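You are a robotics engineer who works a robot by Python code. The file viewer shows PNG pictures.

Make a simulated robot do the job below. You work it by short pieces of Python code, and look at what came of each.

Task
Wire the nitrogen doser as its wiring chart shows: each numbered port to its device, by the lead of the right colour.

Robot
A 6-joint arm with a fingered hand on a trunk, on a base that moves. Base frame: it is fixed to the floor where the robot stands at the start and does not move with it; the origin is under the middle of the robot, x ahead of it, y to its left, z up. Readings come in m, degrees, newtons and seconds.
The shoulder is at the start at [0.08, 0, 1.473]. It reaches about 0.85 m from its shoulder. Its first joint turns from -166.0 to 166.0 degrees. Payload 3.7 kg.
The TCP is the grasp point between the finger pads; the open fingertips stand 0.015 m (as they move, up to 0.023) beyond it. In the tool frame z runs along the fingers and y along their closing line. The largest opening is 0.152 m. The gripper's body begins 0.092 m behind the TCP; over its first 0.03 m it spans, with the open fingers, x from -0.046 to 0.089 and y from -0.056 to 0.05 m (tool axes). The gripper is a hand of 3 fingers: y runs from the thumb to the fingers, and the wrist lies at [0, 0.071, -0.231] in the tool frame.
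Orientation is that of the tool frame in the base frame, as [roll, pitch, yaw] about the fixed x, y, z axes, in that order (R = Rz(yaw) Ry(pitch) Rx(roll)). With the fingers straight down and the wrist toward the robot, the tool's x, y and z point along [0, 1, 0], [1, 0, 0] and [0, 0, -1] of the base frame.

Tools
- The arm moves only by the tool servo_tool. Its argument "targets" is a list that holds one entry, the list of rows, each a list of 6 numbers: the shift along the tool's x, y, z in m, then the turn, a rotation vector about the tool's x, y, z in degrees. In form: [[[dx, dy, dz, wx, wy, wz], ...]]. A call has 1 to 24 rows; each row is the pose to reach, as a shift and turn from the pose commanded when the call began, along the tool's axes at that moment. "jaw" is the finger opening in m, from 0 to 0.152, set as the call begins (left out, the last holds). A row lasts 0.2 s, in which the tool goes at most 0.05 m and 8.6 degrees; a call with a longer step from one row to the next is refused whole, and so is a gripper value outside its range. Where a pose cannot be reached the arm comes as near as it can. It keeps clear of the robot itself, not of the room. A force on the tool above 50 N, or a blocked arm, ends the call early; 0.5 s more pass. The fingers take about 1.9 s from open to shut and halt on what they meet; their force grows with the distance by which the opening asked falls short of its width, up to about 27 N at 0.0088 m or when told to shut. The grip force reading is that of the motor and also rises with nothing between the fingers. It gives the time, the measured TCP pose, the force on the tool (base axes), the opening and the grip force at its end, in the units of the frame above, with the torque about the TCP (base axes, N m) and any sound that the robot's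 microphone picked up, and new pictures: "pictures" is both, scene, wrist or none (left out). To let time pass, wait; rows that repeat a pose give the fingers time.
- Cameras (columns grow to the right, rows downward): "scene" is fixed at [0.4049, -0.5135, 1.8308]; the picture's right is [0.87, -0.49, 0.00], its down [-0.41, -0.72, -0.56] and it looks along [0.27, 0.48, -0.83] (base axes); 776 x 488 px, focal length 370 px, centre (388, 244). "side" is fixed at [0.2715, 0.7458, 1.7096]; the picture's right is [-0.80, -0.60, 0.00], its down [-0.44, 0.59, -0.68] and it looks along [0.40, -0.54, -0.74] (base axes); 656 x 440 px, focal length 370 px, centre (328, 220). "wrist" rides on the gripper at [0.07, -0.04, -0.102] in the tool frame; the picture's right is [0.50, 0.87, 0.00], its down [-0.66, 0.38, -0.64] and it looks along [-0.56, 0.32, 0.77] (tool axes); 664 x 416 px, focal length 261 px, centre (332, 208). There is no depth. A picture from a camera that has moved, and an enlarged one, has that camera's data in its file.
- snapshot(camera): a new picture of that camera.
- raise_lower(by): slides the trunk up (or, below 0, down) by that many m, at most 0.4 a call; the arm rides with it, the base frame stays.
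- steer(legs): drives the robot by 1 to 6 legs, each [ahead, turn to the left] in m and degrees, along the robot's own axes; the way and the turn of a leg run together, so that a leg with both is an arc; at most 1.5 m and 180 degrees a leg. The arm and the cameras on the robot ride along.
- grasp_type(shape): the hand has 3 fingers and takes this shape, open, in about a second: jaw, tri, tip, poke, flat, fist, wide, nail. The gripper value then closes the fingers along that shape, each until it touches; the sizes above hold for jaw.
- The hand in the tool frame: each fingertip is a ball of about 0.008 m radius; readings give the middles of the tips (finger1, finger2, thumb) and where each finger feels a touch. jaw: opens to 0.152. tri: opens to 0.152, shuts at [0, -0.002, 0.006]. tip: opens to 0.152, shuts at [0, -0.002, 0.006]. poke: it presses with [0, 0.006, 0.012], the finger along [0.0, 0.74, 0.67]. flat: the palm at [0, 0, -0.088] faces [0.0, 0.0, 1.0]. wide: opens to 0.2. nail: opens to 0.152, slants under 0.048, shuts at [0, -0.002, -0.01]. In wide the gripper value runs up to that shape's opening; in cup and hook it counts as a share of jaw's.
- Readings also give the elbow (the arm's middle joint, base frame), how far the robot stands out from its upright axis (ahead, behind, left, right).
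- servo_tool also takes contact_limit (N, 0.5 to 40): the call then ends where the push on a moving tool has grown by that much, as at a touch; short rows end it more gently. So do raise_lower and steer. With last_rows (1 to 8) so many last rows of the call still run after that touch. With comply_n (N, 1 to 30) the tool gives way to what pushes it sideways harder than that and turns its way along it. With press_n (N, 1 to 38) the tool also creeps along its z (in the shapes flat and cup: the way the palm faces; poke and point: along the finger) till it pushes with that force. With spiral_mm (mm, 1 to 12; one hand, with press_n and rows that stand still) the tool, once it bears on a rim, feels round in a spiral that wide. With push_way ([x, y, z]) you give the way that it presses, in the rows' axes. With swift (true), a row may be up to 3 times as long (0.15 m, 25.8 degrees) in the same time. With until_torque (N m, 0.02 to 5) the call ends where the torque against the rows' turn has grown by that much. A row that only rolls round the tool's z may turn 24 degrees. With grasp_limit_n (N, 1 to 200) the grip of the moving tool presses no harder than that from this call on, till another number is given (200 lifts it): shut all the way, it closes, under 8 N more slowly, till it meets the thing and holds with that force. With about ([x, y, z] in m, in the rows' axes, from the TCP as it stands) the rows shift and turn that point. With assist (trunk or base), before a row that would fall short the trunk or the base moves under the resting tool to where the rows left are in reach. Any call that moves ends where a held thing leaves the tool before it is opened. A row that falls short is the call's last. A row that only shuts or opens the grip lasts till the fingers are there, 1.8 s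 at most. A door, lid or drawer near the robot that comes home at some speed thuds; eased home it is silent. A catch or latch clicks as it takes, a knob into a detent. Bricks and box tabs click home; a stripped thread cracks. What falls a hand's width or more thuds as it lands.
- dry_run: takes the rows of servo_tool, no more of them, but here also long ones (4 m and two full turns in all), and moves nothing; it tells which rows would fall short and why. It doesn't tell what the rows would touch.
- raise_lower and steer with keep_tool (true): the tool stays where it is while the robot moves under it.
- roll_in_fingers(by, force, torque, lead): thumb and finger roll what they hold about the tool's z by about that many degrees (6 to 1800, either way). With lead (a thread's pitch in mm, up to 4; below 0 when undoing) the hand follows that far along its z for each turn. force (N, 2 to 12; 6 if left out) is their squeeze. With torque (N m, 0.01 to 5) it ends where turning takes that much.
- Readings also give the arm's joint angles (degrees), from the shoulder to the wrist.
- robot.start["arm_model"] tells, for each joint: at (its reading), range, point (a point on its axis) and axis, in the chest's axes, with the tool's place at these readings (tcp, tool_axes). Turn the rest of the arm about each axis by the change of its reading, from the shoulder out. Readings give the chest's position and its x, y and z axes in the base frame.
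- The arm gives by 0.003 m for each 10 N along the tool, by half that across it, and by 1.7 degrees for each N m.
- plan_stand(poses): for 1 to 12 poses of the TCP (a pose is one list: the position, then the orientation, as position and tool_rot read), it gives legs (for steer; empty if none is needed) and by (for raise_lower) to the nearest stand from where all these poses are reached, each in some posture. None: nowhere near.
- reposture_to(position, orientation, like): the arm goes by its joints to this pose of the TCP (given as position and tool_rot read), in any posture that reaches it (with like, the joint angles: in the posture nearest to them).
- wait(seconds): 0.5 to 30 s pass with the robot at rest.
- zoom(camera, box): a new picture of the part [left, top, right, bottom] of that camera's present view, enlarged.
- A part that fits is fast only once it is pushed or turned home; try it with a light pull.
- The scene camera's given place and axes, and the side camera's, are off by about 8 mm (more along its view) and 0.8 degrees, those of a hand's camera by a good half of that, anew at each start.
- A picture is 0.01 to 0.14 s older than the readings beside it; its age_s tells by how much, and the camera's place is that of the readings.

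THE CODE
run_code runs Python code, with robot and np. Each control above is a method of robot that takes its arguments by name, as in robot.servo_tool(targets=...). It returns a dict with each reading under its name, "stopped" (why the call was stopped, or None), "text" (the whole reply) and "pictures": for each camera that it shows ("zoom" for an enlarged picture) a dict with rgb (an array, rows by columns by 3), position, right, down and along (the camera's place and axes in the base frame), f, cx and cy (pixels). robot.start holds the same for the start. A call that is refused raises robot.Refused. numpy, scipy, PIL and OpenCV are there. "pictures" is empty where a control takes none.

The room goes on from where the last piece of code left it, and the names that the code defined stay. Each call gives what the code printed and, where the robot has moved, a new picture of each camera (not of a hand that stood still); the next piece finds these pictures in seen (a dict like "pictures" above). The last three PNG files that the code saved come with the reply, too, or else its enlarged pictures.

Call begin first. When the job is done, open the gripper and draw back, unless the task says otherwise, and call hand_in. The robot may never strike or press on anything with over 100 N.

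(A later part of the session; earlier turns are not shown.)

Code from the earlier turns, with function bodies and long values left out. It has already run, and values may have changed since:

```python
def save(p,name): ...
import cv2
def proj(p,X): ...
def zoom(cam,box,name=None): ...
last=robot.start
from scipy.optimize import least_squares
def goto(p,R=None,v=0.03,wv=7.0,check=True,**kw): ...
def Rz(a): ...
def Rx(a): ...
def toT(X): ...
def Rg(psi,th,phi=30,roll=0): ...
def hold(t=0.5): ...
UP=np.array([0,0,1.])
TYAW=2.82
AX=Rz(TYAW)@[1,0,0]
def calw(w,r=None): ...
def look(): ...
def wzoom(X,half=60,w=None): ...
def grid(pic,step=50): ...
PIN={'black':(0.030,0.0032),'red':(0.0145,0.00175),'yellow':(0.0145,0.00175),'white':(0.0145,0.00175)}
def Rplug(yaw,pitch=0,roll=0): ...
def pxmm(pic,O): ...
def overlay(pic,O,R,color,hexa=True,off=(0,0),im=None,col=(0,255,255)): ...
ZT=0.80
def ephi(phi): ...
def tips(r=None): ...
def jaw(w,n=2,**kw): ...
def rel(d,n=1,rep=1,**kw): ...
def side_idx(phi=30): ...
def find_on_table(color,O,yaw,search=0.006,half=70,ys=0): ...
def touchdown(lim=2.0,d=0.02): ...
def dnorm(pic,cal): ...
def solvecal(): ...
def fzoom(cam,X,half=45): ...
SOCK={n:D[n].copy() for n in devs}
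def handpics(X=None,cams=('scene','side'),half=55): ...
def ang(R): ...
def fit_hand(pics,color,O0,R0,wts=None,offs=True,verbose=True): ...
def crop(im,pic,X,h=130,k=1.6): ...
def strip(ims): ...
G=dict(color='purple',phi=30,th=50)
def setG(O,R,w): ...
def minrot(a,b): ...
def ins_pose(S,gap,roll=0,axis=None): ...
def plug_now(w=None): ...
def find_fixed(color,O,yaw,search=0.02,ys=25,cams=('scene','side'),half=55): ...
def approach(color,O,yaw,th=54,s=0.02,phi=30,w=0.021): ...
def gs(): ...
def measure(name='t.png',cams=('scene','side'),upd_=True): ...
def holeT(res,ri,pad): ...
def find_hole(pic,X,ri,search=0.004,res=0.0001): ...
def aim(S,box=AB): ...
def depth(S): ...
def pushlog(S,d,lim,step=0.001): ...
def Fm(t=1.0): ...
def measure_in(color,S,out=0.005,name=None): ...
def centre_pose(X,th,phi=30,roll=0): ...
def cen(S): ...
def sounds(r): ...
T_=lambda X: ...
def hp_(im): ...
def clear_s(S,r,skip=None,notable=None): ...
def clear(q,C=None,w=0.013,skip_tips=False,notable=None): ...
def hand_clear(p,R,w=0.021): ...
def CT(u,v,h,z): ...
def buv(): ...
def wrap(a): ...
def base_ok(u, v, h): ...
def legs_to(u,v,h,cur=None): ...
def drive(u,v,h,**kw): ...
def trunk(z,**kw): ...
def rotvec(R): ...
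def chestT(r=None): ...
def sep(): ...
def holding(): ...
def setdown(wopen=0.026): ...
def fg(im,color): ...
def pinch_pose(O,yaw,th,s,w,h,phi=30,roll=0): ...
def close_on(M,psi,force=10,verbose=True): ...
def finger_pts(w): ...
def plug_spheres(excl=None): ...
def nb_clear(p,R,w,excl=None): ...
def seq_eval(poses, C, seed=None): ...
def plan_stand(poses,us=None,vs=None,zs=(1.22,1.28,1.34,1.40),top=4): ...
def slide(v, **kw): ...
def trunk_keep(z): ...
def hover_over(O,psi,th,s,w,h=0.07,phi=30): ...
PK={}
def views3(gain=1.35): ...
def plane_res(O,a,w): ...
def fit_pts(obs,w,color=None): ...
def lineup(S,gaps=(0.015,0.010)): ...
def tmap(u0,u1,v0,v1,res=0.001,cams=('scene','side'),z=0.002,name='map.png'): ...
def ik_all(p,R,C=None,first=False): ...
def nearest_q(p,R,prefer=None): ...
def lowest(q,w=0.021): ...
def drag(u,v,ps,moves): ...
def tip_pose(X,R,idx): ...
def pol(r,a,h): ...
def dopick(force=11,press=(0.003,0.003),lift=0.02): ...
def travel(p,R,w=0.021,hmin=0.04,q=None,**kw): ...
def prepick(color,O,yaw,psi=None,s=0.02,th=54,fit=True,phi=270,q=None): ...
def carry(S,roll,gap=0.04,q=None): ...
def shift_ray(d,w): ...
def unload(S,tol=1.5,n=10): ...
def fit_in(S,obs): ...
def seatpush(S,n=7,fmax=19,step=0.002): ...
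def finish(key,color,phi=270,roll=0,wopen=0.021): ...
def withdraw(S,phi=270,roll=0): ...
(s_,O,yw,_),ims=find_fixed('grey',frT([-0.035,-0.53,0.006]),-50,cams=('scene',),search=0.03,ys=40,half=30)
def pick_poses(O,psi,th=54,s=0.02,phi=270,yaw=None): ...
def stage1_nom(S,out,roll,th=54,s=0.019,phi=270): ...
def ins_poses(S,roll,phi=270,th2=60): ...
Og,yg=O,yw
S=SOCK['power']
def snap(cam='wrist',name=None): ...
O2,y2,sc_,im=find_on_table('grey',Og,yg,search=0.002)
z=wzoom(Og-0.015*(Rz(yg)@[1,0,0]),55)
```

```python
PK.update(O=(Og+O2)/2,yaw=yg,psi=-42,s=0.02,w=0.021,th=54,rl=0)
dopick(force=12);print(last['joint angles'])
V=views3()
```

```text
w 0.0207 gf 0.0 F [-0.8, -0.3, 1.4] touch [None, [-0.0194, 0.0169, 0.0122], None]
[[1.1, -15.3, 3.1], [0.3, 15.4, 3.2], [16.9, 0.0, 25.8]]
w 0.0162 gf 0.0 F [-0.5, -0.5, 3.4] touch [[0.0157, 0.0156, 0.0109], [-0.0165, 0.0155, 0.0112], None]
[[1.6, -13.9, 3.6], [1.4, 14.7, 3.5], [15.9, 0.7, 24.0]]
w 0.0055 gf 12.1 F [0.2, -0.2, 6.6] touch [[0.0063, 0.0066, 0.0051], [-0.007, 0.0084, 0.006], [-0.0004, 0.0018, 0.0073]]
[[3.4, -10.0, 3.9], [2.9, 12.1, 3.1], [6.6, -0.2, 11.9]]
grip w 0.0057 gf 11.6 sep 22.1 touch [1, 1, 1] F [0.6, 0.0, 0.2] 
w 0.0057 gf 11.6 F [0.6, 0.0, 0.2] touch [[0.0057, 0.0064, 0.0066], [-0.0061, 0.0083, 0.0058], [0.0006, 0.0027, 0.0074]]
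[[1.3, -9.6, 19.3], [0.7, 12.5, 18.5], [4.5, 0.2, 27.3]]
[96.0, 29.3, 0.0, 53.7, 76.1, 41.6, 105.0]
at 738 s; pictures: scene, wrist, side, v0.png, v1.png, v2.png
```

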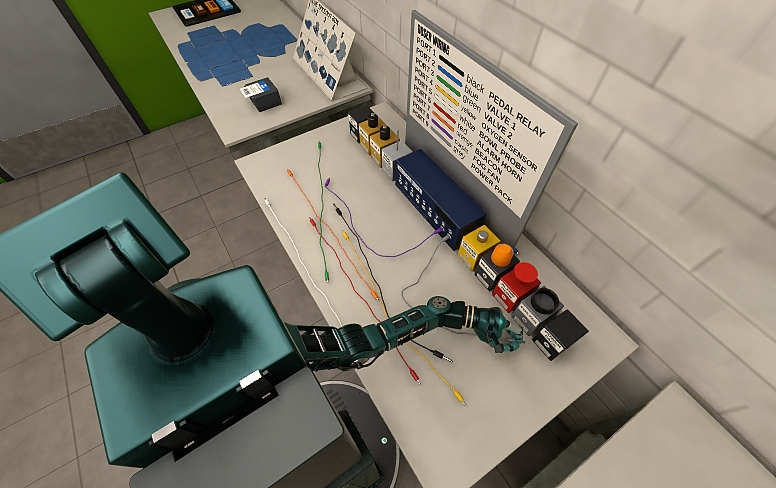

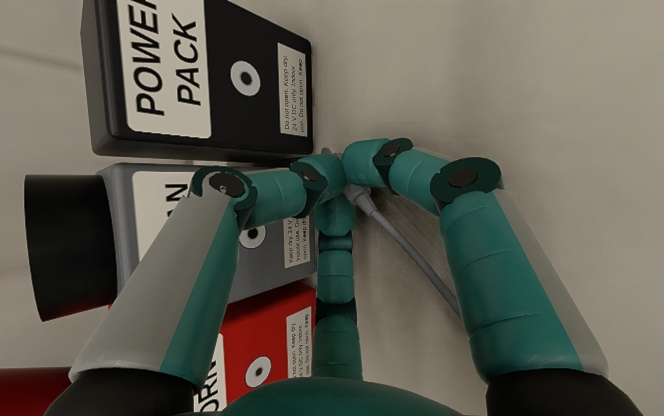

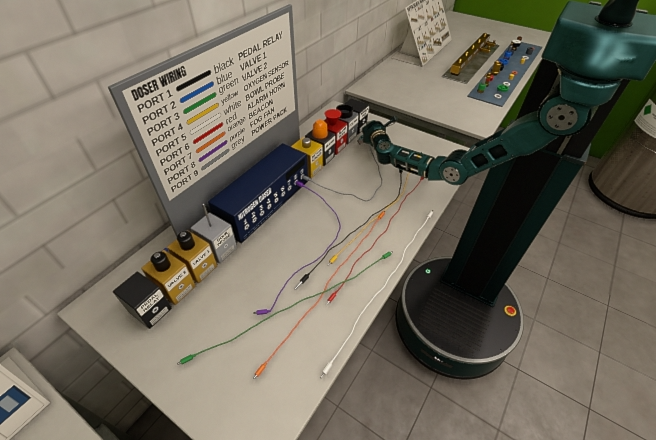

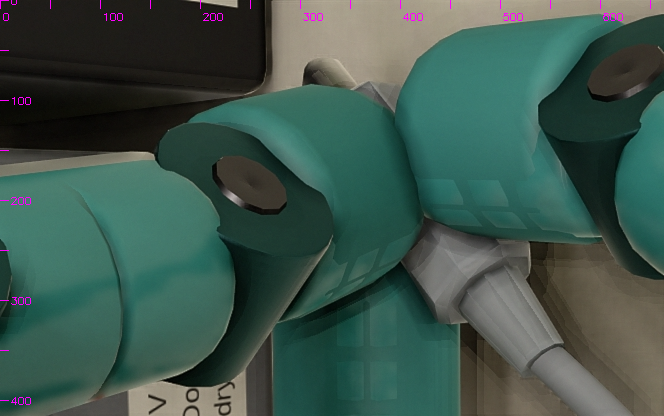

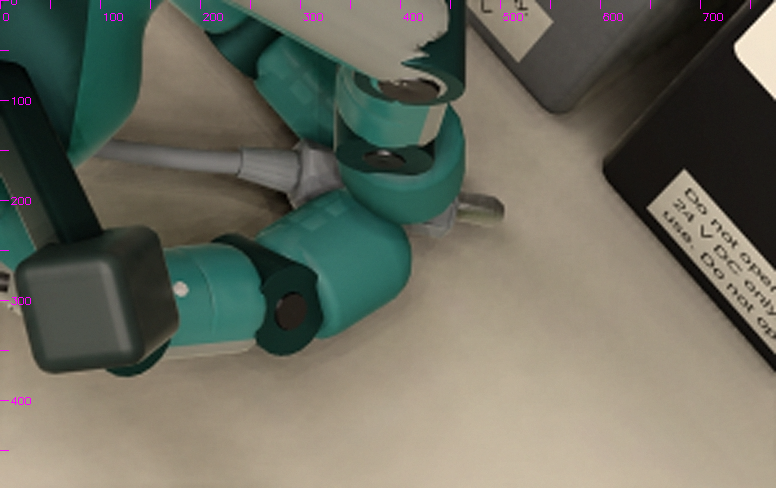

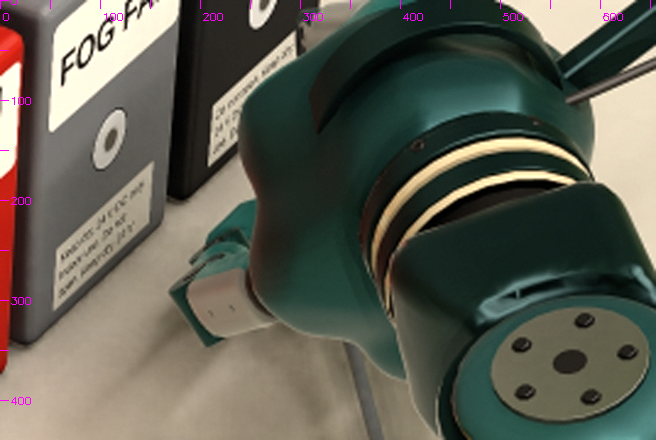

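```python
O,R=fit_pts([(V[0],0.0095,316,68),(V[0],-0.028,487,283),(V[0],-0.039,545,362),(V[1],0.0095,504,212),(V[1],-0.028,297,173),(V[1],-0.039,242,164)],V[0])
print(((tips()-O)@R*1000).round(1))
ov=strip([overlay(v,O,R,'grey') for v in V[:2]])
ok=carry(S,0,gap=0.03,q=np.array([124,36,0,39,125,-40,53.]));print(ok,last['joint angles'])
V=views3();O,R=plug_now(V[0])
save(ov,'v2.png');save(grid(np.clip(overlay(V[0],O,R,'grey')*1.3,0,255).astype(np.uint8)),'v0.png');save(grid(np.clip(overlay(V[1],O,R,'grey')*1.3,0,255).astype(np.uint8)),'v1.png')
```

```text
res [-0.1  0.5 -0.5  1.2 -0.1 -0.7  0.8  1.6  0.4  1.2 -1.3  0.4 -0.1  0.1] yaw,pitch [-40.6  -2. ] plane [ -0.1   0.2   4.4 -20.1]
[[-20.3 -10.6   4.6]
 [-20.4  11.5   3.8]
 [-17.2  -0.9  12.7]]
STOPPED stopped in row 15: the held thing left the tool; the commanded pose is now the measured one
grip w 0.0047 gf 12.1 sep 18.4 touch [1, 1, 0] F [-0.8, 1.1, -0.1] 
grip w 0.0047 gf 11.9 sep 18.4 touch [1, 1, 0] F [-0.4, -0.3, -0.3] 
True [125.2, 27.2, 0.0, 62.3, 102.1, -32.8, 79.4]
at 746 s; pictures: scene, wrist, side, v2.png, v0.png, v1.png
```

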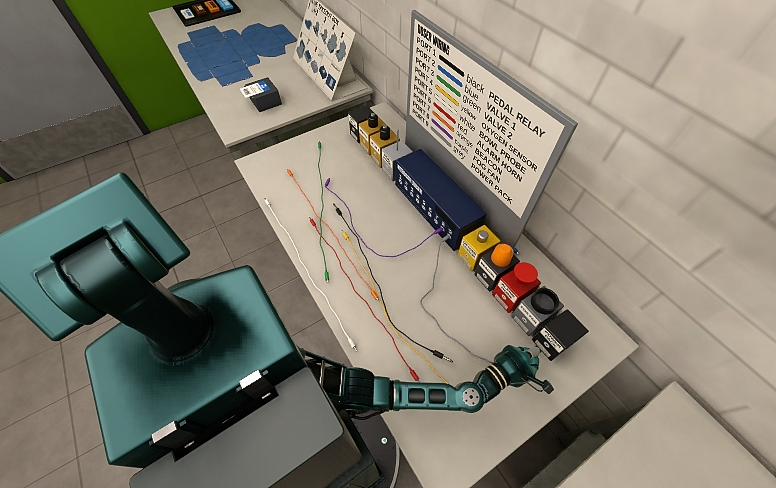

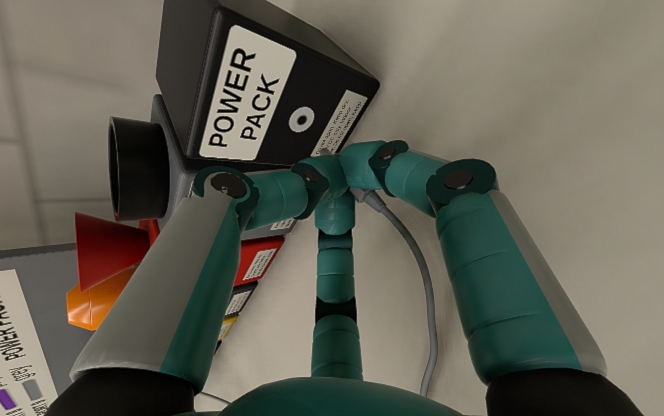

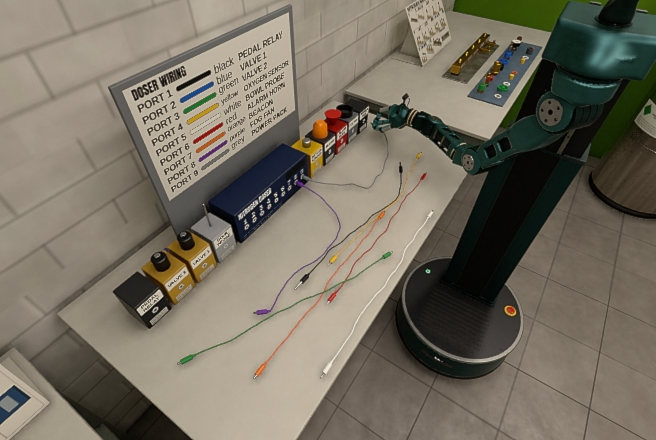

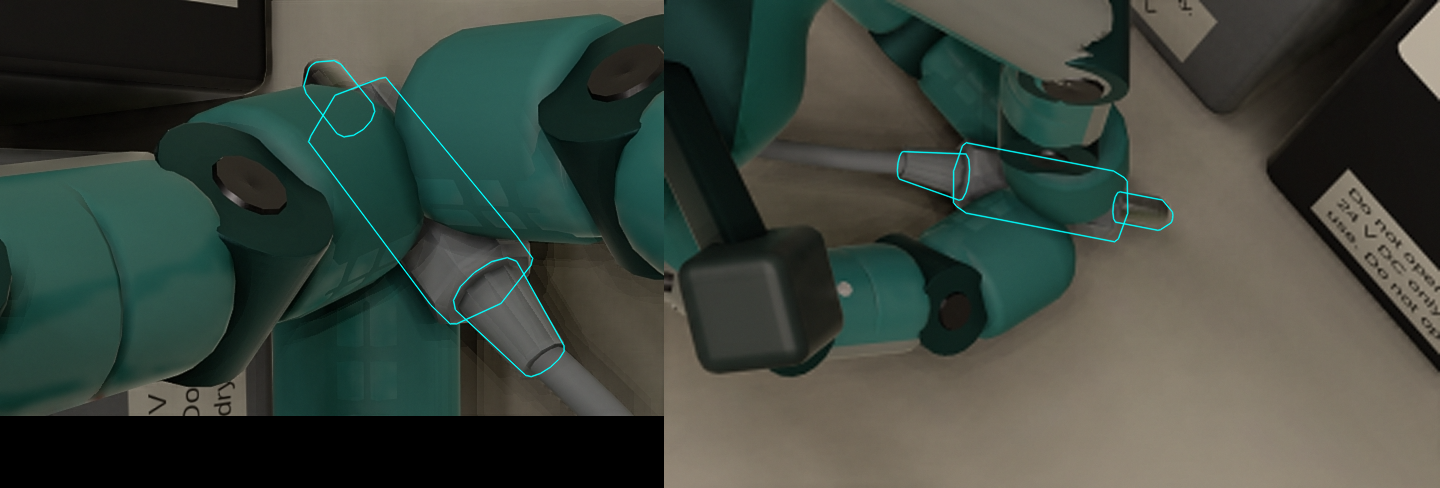

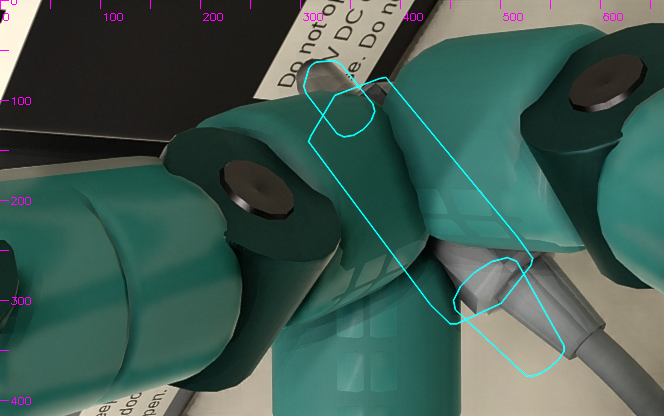

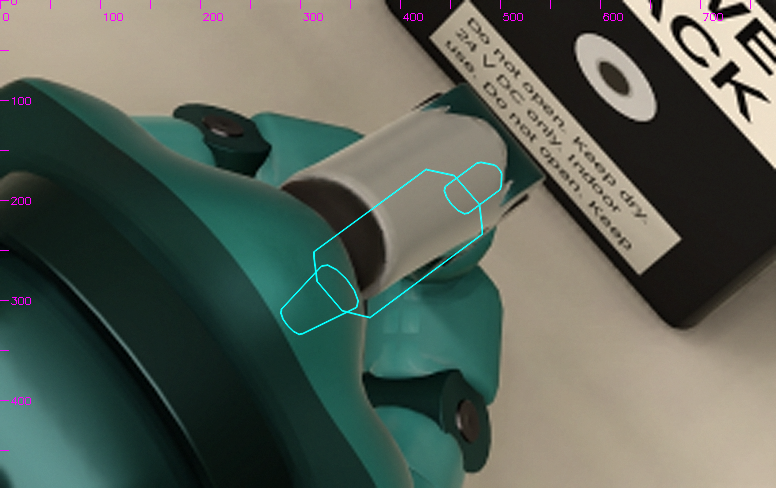

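```python
O,R=fit_pts([(V[0],0.0095,308,68),(V[0],-0.028,510,278),(V[0],-0.039,587,342)],V[0]);print(((tips()-O)@R*1000).round(1),toT(O));gs()
```

```text
res [-0.5  0.3  2.2 -1.2 -1.7  0.9  0.2 -0.7] yaw,pitch [ 3.8 10.3] plane [  0.1  -2.1  10.  -19.9]
[[-20.6  -8.5  10.9]
 [-19.9   9.9  10.2]
 [-16.6  -0.9  17.6]] [-0.0402 -0.5754  0.05  ]
grip w 0.0047 gf 11.9 sep 18.4 touch [1, 1, 0] F [-0.4, -0.3, -0.3]
at 746 s; pictures: none, as the robot has not moved
```

```python
rel(-AX*0.015-UP*0.032,n=10,rep=1);gs()
r=touchdown(1.5,0.014);gs();print(toT(plug_now()[0]),(tips()[:,2]-ZT).round(4))
rel([0,0,0.001],n=2,rep=3,jaw=0.024,grasp_limit_n=200);hold();gs()
rel([0,0,0.012],n=3);hold()
O0,R0=plug_now();O0[2]=0.806
O2,y2,sc_,im=find_on_table('grey',O0,3,search=0.008,ys=20);print(toT(O2),y2,sc_);save(np.clip(im*1.3,0,255).astype(np.uint8),'t.png')
```

```text
grip w 0.0047 gf 11.7 sep 18.4 touch [1, 1, 0] F [-1.3, 0.3, -0.5] 
grip w 0.0046 gf 11.8 sep 18.4 touch [0, 1, 0] F [0.1, 0.3, 0.4] stopped in row 7: the force on the tool changed by as much as was asked; the commanded pose now lies on the row's line, as far along as the tool got
[-0.0549 -0.576   0.0085] [0.0151 0.0146 0.0224]
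grip w 0.0244 gf 0.0 sep 35.6 touch None F [0.7, -0.3, -0.4] 
[-0.0604 -0.5839  0.006 ] -16.214405085780598 0.1447097227445294
at 754 s; pictures: scene, wrist, side, t.png
```

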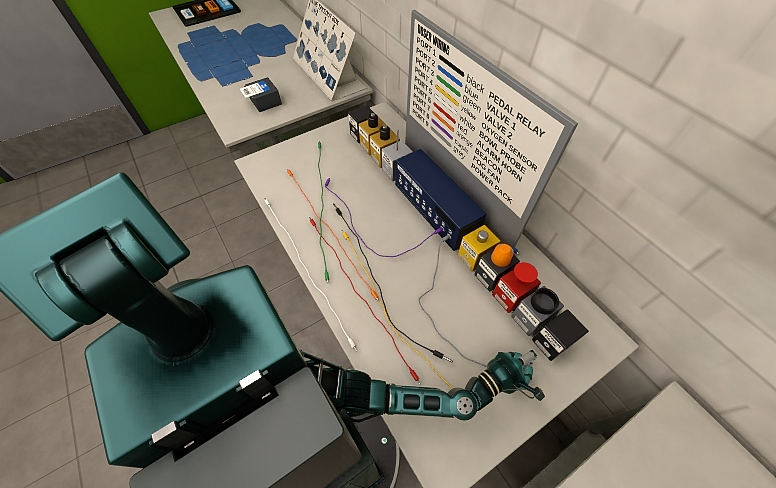

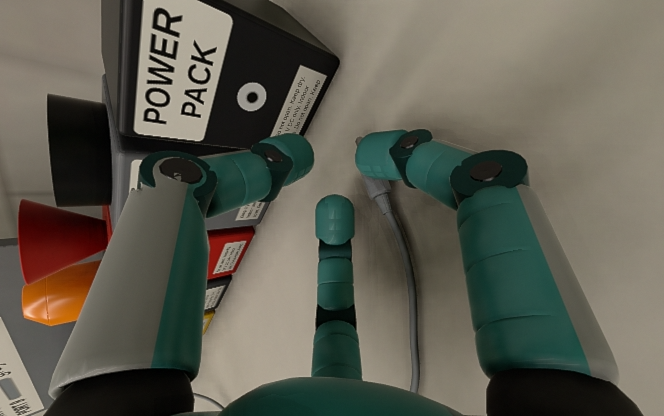

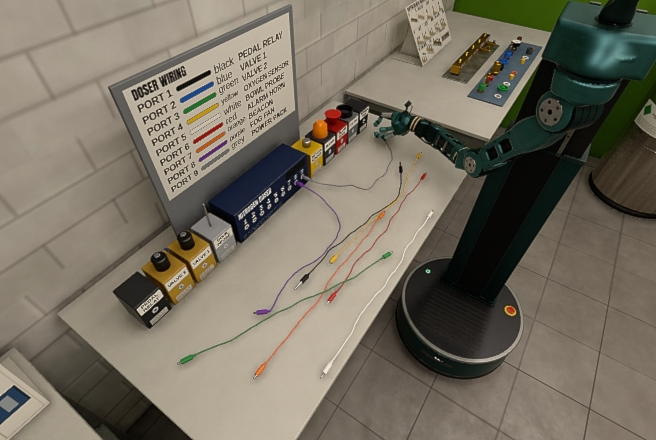

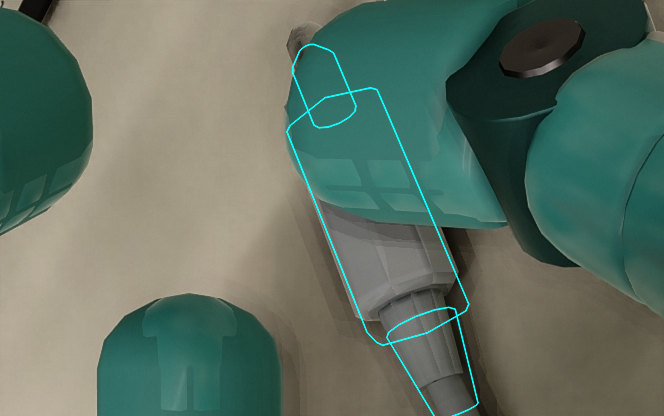

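```python
def table_pts(obs,O0,yaw0,z=0.806):
    def f_(x):
        O=np.array([x[0]/1000,x[1]/1000,z]);a=Rz(x[2])@[1,0,0]
        return np.concatenate([(proj(p,O+a*s)-[u,v])/pxmm(p,O) for p,s,u,v in obs])
    s=least_squares(f_,[O0[0]*1000,O0[1]*1000,yaw0]);O=np.array([s.x[0]/1000,s.x[1]/1000,z]);print('table fit',toT(O).round(4),round(s.x[2],1),np.round(s.fun,1));return O,s.x[2]
z=wzoom(np.array(O0)-0.012*(Rz(3)@[1,0,0]),70,look())
Og,yg=table_pts([(z,-0.028,412,300),(z,-0.039,443,381),(z,0.0095,300,33)],O2,y2)
im=prepick('grey',Og,yg,psi=-8,fit=False,q=np.array(last['joint angles']));print(last['joint angles'])
z=wzoom(Og-0.015*(Rz(yg)@[1,0,0]),55);save(np.clip(overlay(z,Og,Rplug(yg),'grey')*1.4,0,255).astype(np.uint8),'t.png')
```

```text
table fit [-0.0573 -0.5848  0.006 ] -15.9 [-0.2 -0.1  0.4  0.5 -0.3 -0.5]
wrist fit: moved(a,l) [-1.  -0.5] yaw -18.0 score 0.28
[122.1, 23.2, 0.0, 63.6, 109.4, -21.5, 70.4]
at 758 s; pictures: scene, wrist, side, t.png
```

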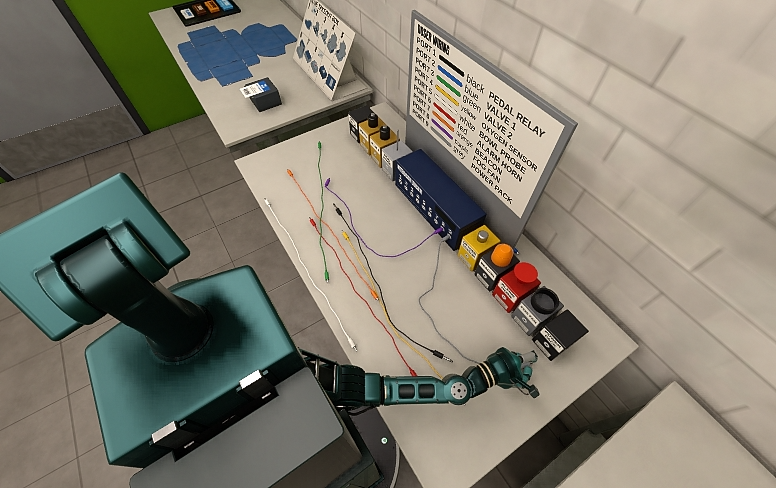

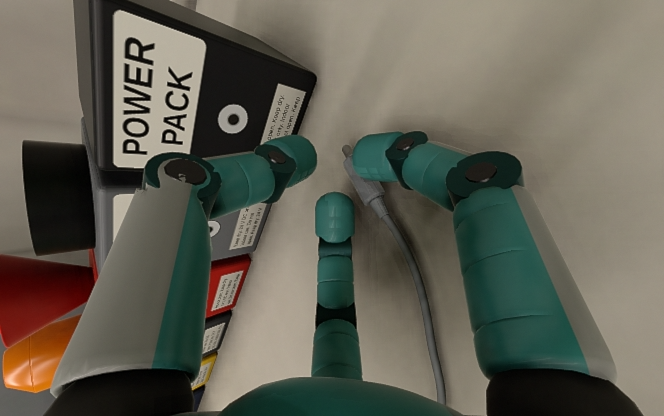

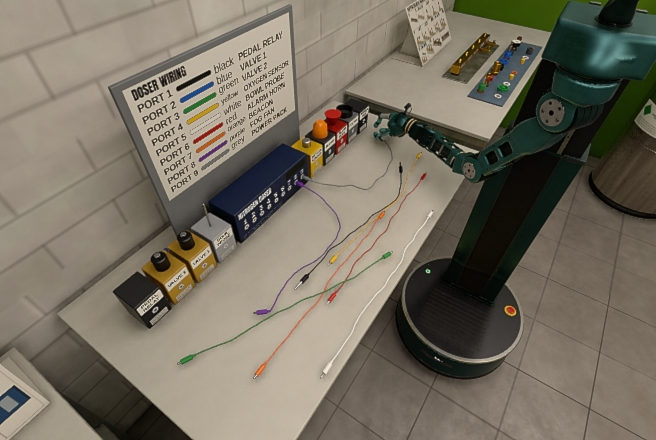

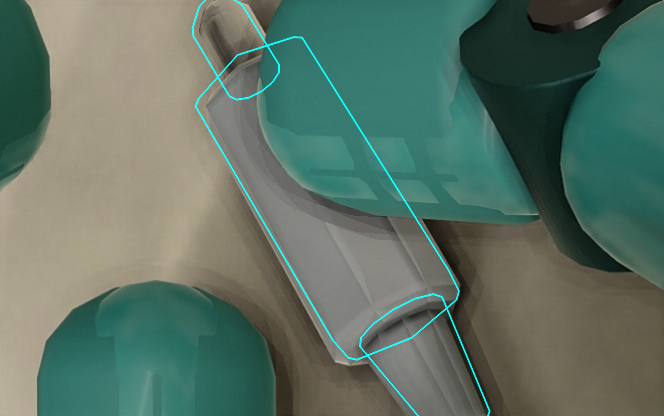

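```python
dopick(force=12)
G['roll']=0
p,R=ins_pose(S,0.025,0);goto(p,R,v=0.008,wv=2);hold();gs();print(last['joint angles'])
V=views3();O,R=plug_now(V[0])
save(grid(np.clip(V[0]['rgb']*1.3,0,255).astype(np.uint8)),'v0.png');save(strip([V[1]['rgb'],V[2]['rgb']]),'v1.png');save(overlay(V[0],O,R,'grey'),'v2.png')
```

```text
w 0.0205 gf 0.0 F [0.3, 0.6, 1.9] touch [[0.0185, 0.0166, 0.0126], [-0.0196, 0.0166, 0.012], None]
[[0.7, -16.2, 4.1], [0.3, 16.0, 3.2], [16.6, -0.6, 26.1]]
w 0.017 gf 0.0 F [0.1, -0.2, 4.5] touch [[0.016, 0.0147, 0.0112], [-0.0159, 0.015, 0.0111], None]
[[2.2, -12.2, 2.7], [2.6, 15.0, 2.4], [16.8, 1.2, 22.3]]
w 0.007 gf 12.2 F [1.0, 0.5, 5.7] touch [[0.0063, 0.0078, 0.0064], [-0.0056, 0.0078, 0.0063], [0.0005, 0.0019, 0.006]]
[[3.1, -10.8, 2.8], [2.1, 10.9, 1.8], [7.6, -0.5, 11.3]]
grip w 0.0057 gf 11.8 sep 22.3 touch [1, 1, 1] F [-0.5, 0.2, -0.3] 
w 0.0057 gf 11.8 F [-0.5, 0.2, -0.3] touch [[0.0057, 0.0075, 0.0057], [-0.0066, 0.0077, 0.0061], [0.0, 0.0025, 0.0063]]
[[5.3, -11.0, 18.8], [4.8, 11.3, 19.3], [7.0, 0.0, 27.7]]
grip w 0.0065 gf 11.5 sep 20.4 touch [1, 1, 0] F [0.2, 1.7, -0.5] 
[125.3, 28.8, 0.0, 60.7, 98.1, -34.3, 83.0]
at 770 s; pictures: scene, wrist, side, v0.png, v1.png, v2.png
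```

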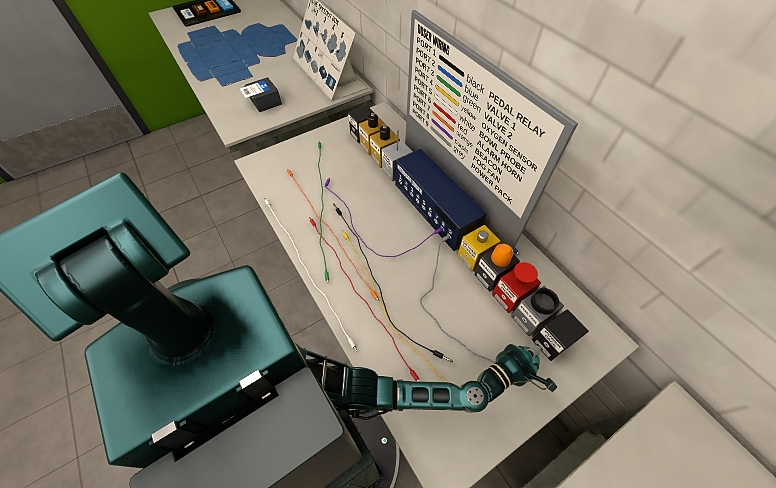

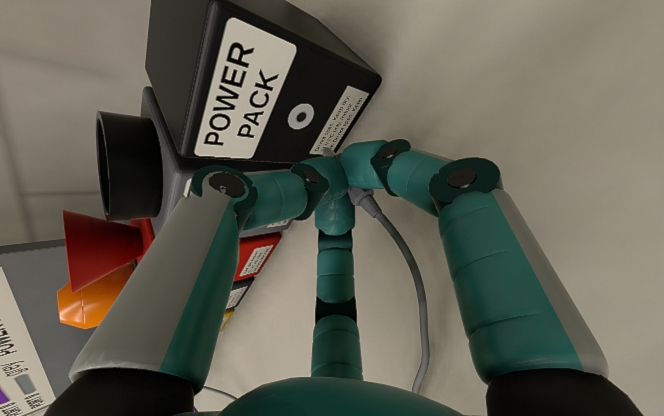

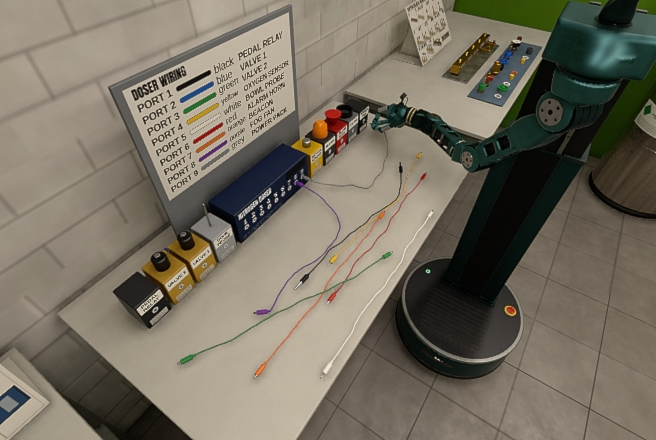

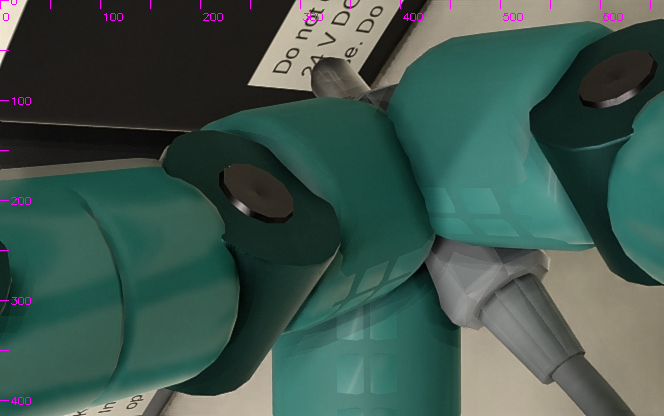

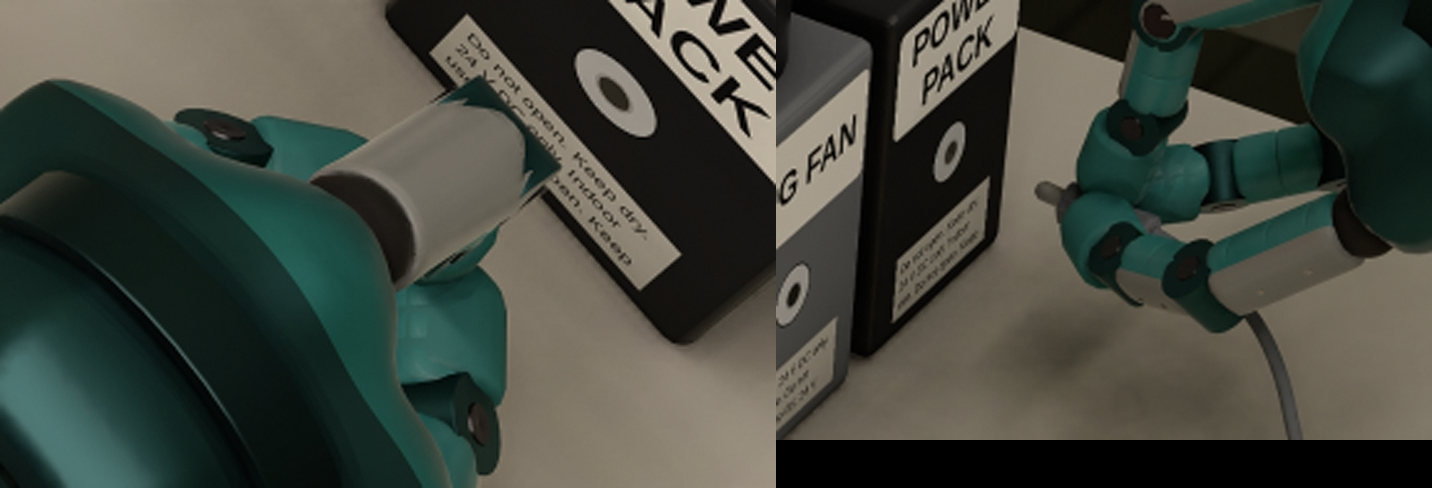

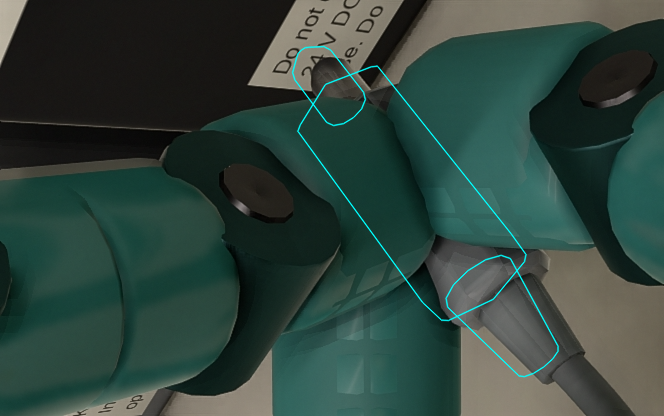

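```python
O,R=fit_pts([(V[0],0.0095,321,64),(V[0],-0.028,508,290),(V[0],-0.039,566,370),(V[2],0.0095,261,187)],V[0]);print(((tips()-O)@R*1000).round(1));print(proj(V[2],S))
res_,ims=lineup(S,gaps=(0.012,0.007));gs()
sv=fzoom('side',S,8);O,R=plug_now();print(proj(sv,S))
save(strip(ims),'t.png');save(grid(np.clip(overlay(sv,O,R,'grey')*1.5,0,255).astype(np.uint8)),'v0.png')
```

```text
res [-0.4 -0.7 -1.2  1.   1.  -0.2 -0.2  1.4  1.7  0.2] yaw,pitch [2.4 2.6] plane [  1.2   0.7   5.6 -18.3]
[[-18.5  -8.6   4.4]
 [-18.8  11.8   4.8]
 [-16.3   1.   11.2]]
[173.4606 153.2621]
grip w 0.0051 gf 12.0 sep 20.4 touch [1, 1, 1] F [-1.0, 0.5, -0.5] 
aim: hole score 0.96 seen-nominal [ 0.  -0.2 -1.8] gap 12.1 err(l,up) [ 1.39 -2.43] axis [2.8 0.2]
aim: hole score 0.96 seen-nominal [ 0.  -0.2 -1.9] gap 6.5 err(l,up) [-0.18 -0.34] axis [2.8 0.2]
grip w 0.0051 gf 12.1 sep 20.4 touch [1, 1, 1] F [0.7, 0.1, 0.4] 
[322.1359 220.3814]
at 773 s; pictures: scene, wrist, side, t.png, v0.png
```

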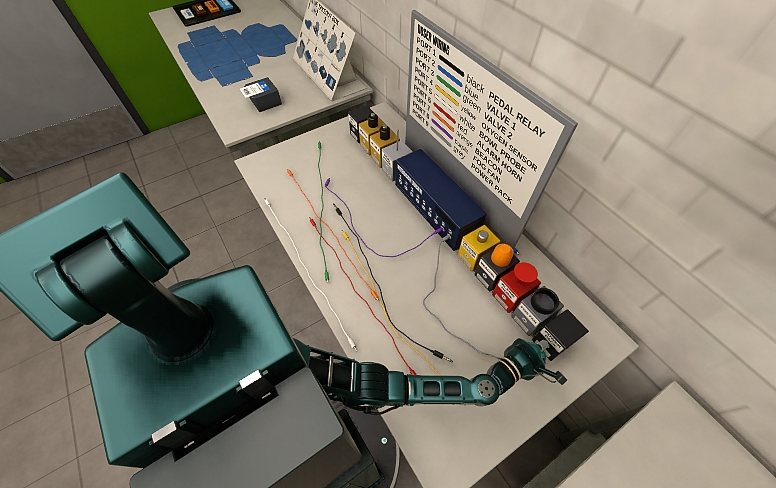

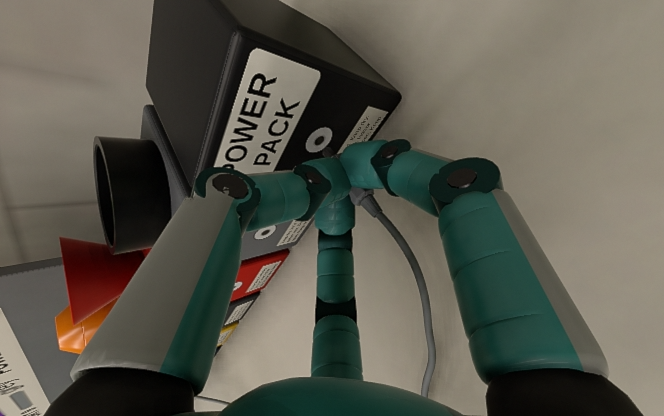

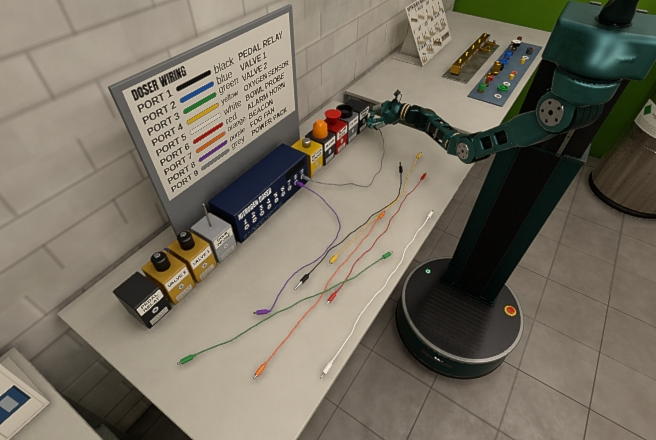

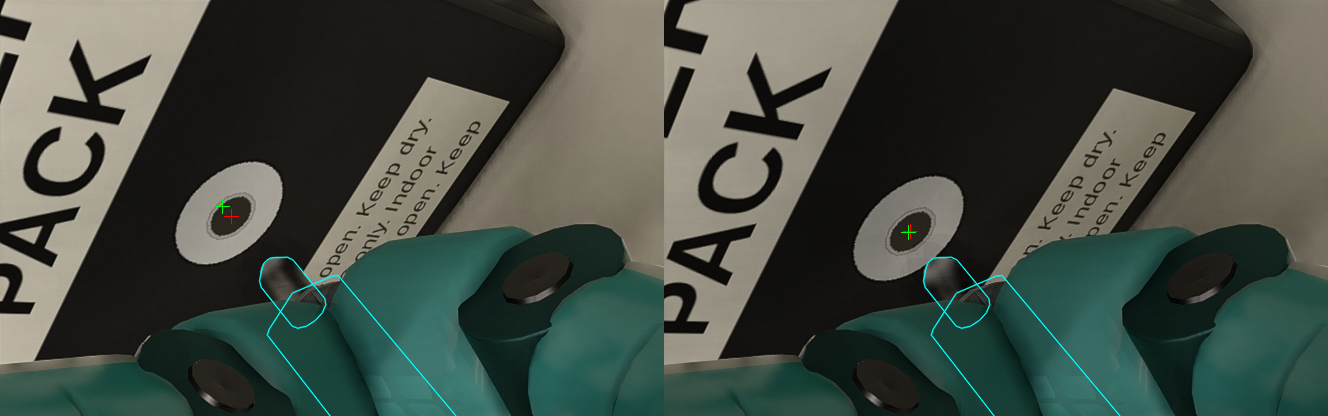

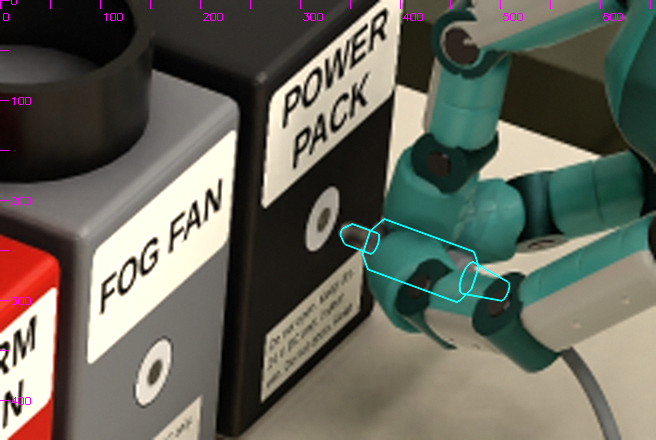

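```python
def tied(cam,S,Xs,half=8,at=None):
    v=fzoom(cam,S if at is None else at,half);Xf,s=find_hole(v,S,PIN[G['color']][1]+0.0004,search=0.005)
    v=dict(v);v['position']=np.array(v['position'])+(Xs-Xf);print(cam,'hole score %.2f'%s,((Xs-Xf)@Rz(TYAW)*1000).round(1));return v
w=calw(zoom('wrist',[275,120,395,215]));Xs,s_=find_hole(w,S,0.00315);print(s_,(Xs-S)@Rz(TYAW)*1000)
sv=tied('side',S,Xs)
O,R=plug_now(w)
big=cv2.resize(np.clip(sv['rgb'][170:280,290:420]*1.8,0,255).astype(np.uint8),None,fx=5,fy=5,interpolation=cv2.INTER_CUBIC)
for X,c in ((Xs,(255,0,0)),(O+R[:,0]*0.0095,(0,255,0))): cv2.drawMarker(big,tuple(int(x) for x in (proj(sv,X)-[290,170])*5),c,cv2.MARKER_CROSS,14,1)
save(grid(big),'v0.png');save(grid(np.clip(w['rgb']*1.5,0,255).astype(np.uint8)),'v1.png');print(proj(sv,O+R[:,0]*0.0095))
```

```text
0.9543971419334412 [ 0.  -0.2 -2. ]
side hole score 0.96 [-0.   0.6 -1.8]
[344.7105 226.2563]
at 773 s; pictures: v0.png, v1.png
```

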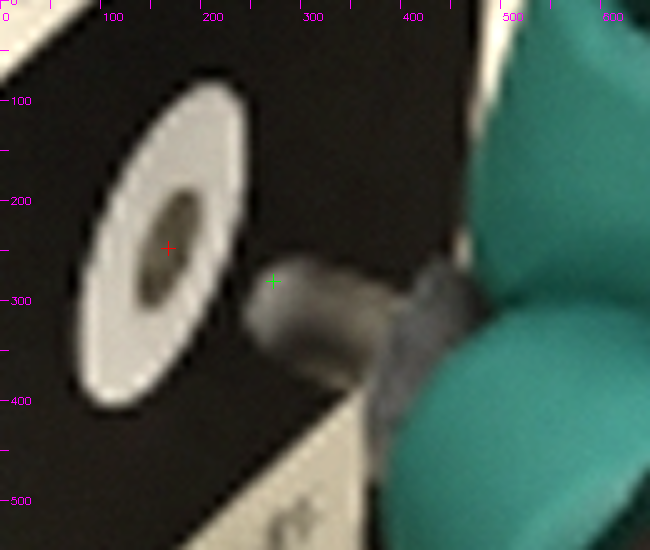

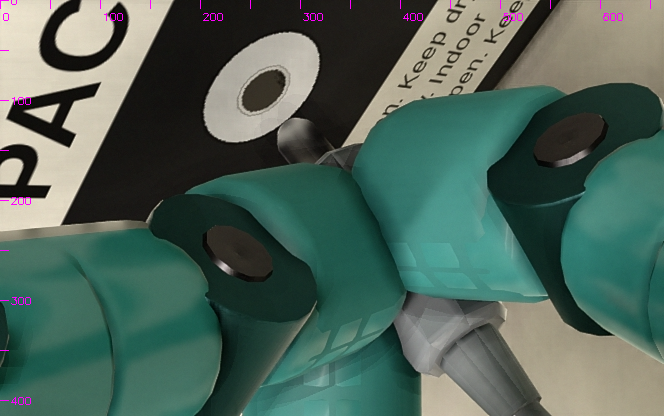

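```python
def retip(w,obs,wt=0.3):
    # move the held plug so that its tip keeps its place in the wrist picture and meets the picks in other pictures
    O,R=plug_now(w);tip=O+R[:,0]*PIN[G['color']][0];uv=proj(w,tip)
    f_=lambda x:np.concatenate([(proj(w,tip+x/1000)-uv)/pxmm(w,tip)/wt]+[(proj(p,tip+x/1000)-[u,v])/pxmm(p,tip)/0.6 for p,u,v in obs])
    s=least_squares(f_,np.zeros(3));print('retip',(s.x@Rz(TYAW)).round(1),s.fun.round(1));setG(O+s.x/1000,R,w)
def tipto(Xs,gap):
    O,R=plug_now();tip=O+R[:,0]*PIN[G['color']][0];d=Xs-AX*gap-tip;print('move',(d@Rz(TYAW)*1000).round(1));rel(d,n=3,rep=2,contact_limit=3);hold()
retip(w,[(sv,290+258/5,170+303/5)])
tipto(Xs,0.003)
e,g,s_,im0=aim(S)
r=pushlog(S,0.004,3);gs();r=pushlog(S,0.002,3);gs()
e,g,s_,im=aim(S)
save(strip([im0,im,np.clip(fzoom('side',S,8)['rgb']*1.5,0,255).astype(np.uint8)[:,150:560]]),'t.png')
```

```text
retip [ 0.7  0.6 -1. ] [ 0.2  0.1 -0.3 -0.3]
move [ 2.5 -0.6  0.4]
aim: hole score 0.94 seen-nominal [ 0.  -0.4 -2.1] gap 3.1 err(l,up) [0.11 0.05] axis [2.8 0.2]
front-to-face 8.7 F(a,l,u) [-0.1  0.   0. ] w 0.0052 11.8 {} 
grip w 0.0052 gf 11.8 sep 20.4 touch [1, 1, 1] F [-0.1, 0.0, 0.0] 
front-to-face 7.6 F(a,l,u) [-3.1 -0.6  0.2] w 0.0052 11.6 {} 
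grip w 0.0052 gf 11.6 sep 20.4 touch [1, 1, 1] F [-3.1, -0.8, 0.2] 
aim: hole score 0.62 seen-nominal [ 0.  -0.4 -0.3] gap -2.3 err(l,up) [-1.4   1.67] axis [2.8 0.2]
at 778 s; pictures: scene, wrist, side, t.png
```

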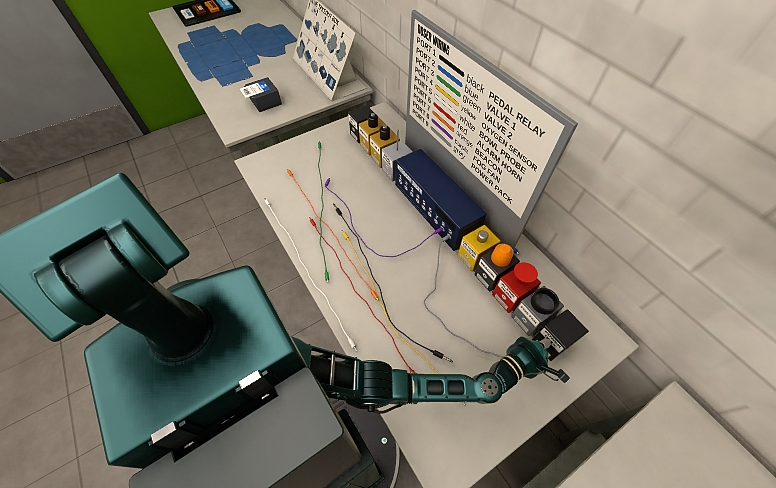

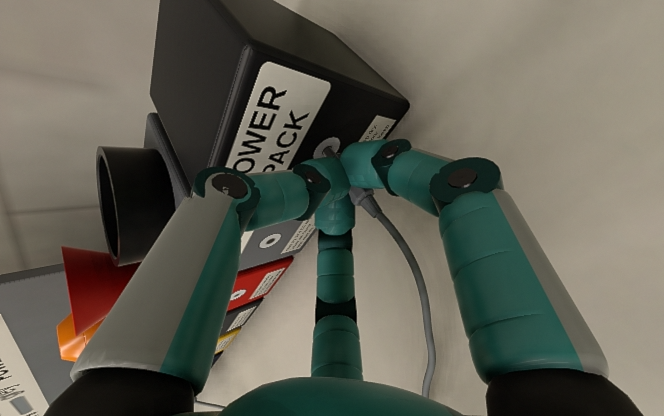

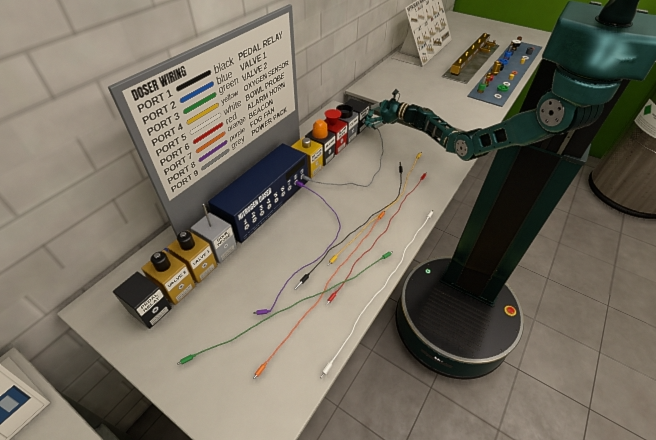

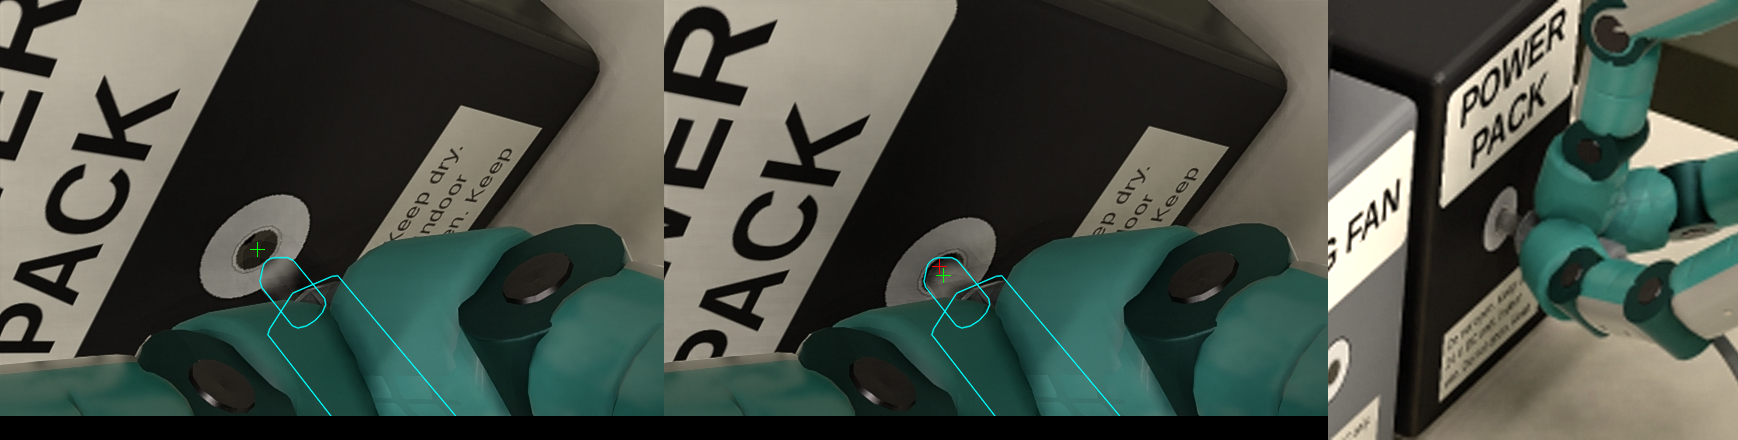

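```python
def push1(S,out=0.0048,fmax=7.5,n=6):
    for i in range(n):
        r=pushlog(S,0.0015,5)
        if sounds(r): print(sounds(r))
        if -depth(S)<out or (np.array(r['contact_force'])@AX)<-fmax: break
    gs()
def letgo(S,color):
    unload(S,tol=2.0)
    jaw(0.0145,3,grasp_limit_n=200);gs()
    rel(-AX*0.007,n=3,rep=1);gs();jaw(0.021,3);hold();gs()
    w=calw(zoom('wrist',[280,120,400,215]));return w
push1(S)
w=letgo(S,'grey')
save(grid(np.clip(overlay(w,Xs-AX*0.005,Rplug(TYAW),'grey')*1.4,0,255).astype(np.uint8)),'t.png');print(cen(S))
```

```text
front-to-face 6.3 F(a,l,u) [-3.3 -0.1 -0.3] w 0.0067 11.8 {} 
front-to-face 5.1 F(a,l,u) [-4.8  0.3 -0.1] w 0.007 11.9 {} 
front-to-face 4.6 F(a,l,u) [-6.9 -0.3 -0.3] w 0.0071 11.7 {} 
grip w 0.0071 gf 11.7 sep 20.4 touch [1, 1, 1] F [-6.9, -0.6, -0.3] 
grip w 0.0068 gf 11.9 sep 20.4 touch [1, 1, 1] F [1.1, -0.4, 0.1] 
grip w 0.0141 gf 0.0 sep 27.8 touch None F [-0.4, -0.7, 0.3] 
grip w 0.0133 gf 0.1 sep 25.8 touch None F [0.6, -0.3, 0.4] 
grip w 0.0204 gf 0.1 sep 32.5 touch None F [0.3, 1.0, -0.4] 
[-27.564    0.8344   9.392 ]
at 787 s; pictures: scene, wrist, side, t.png
```

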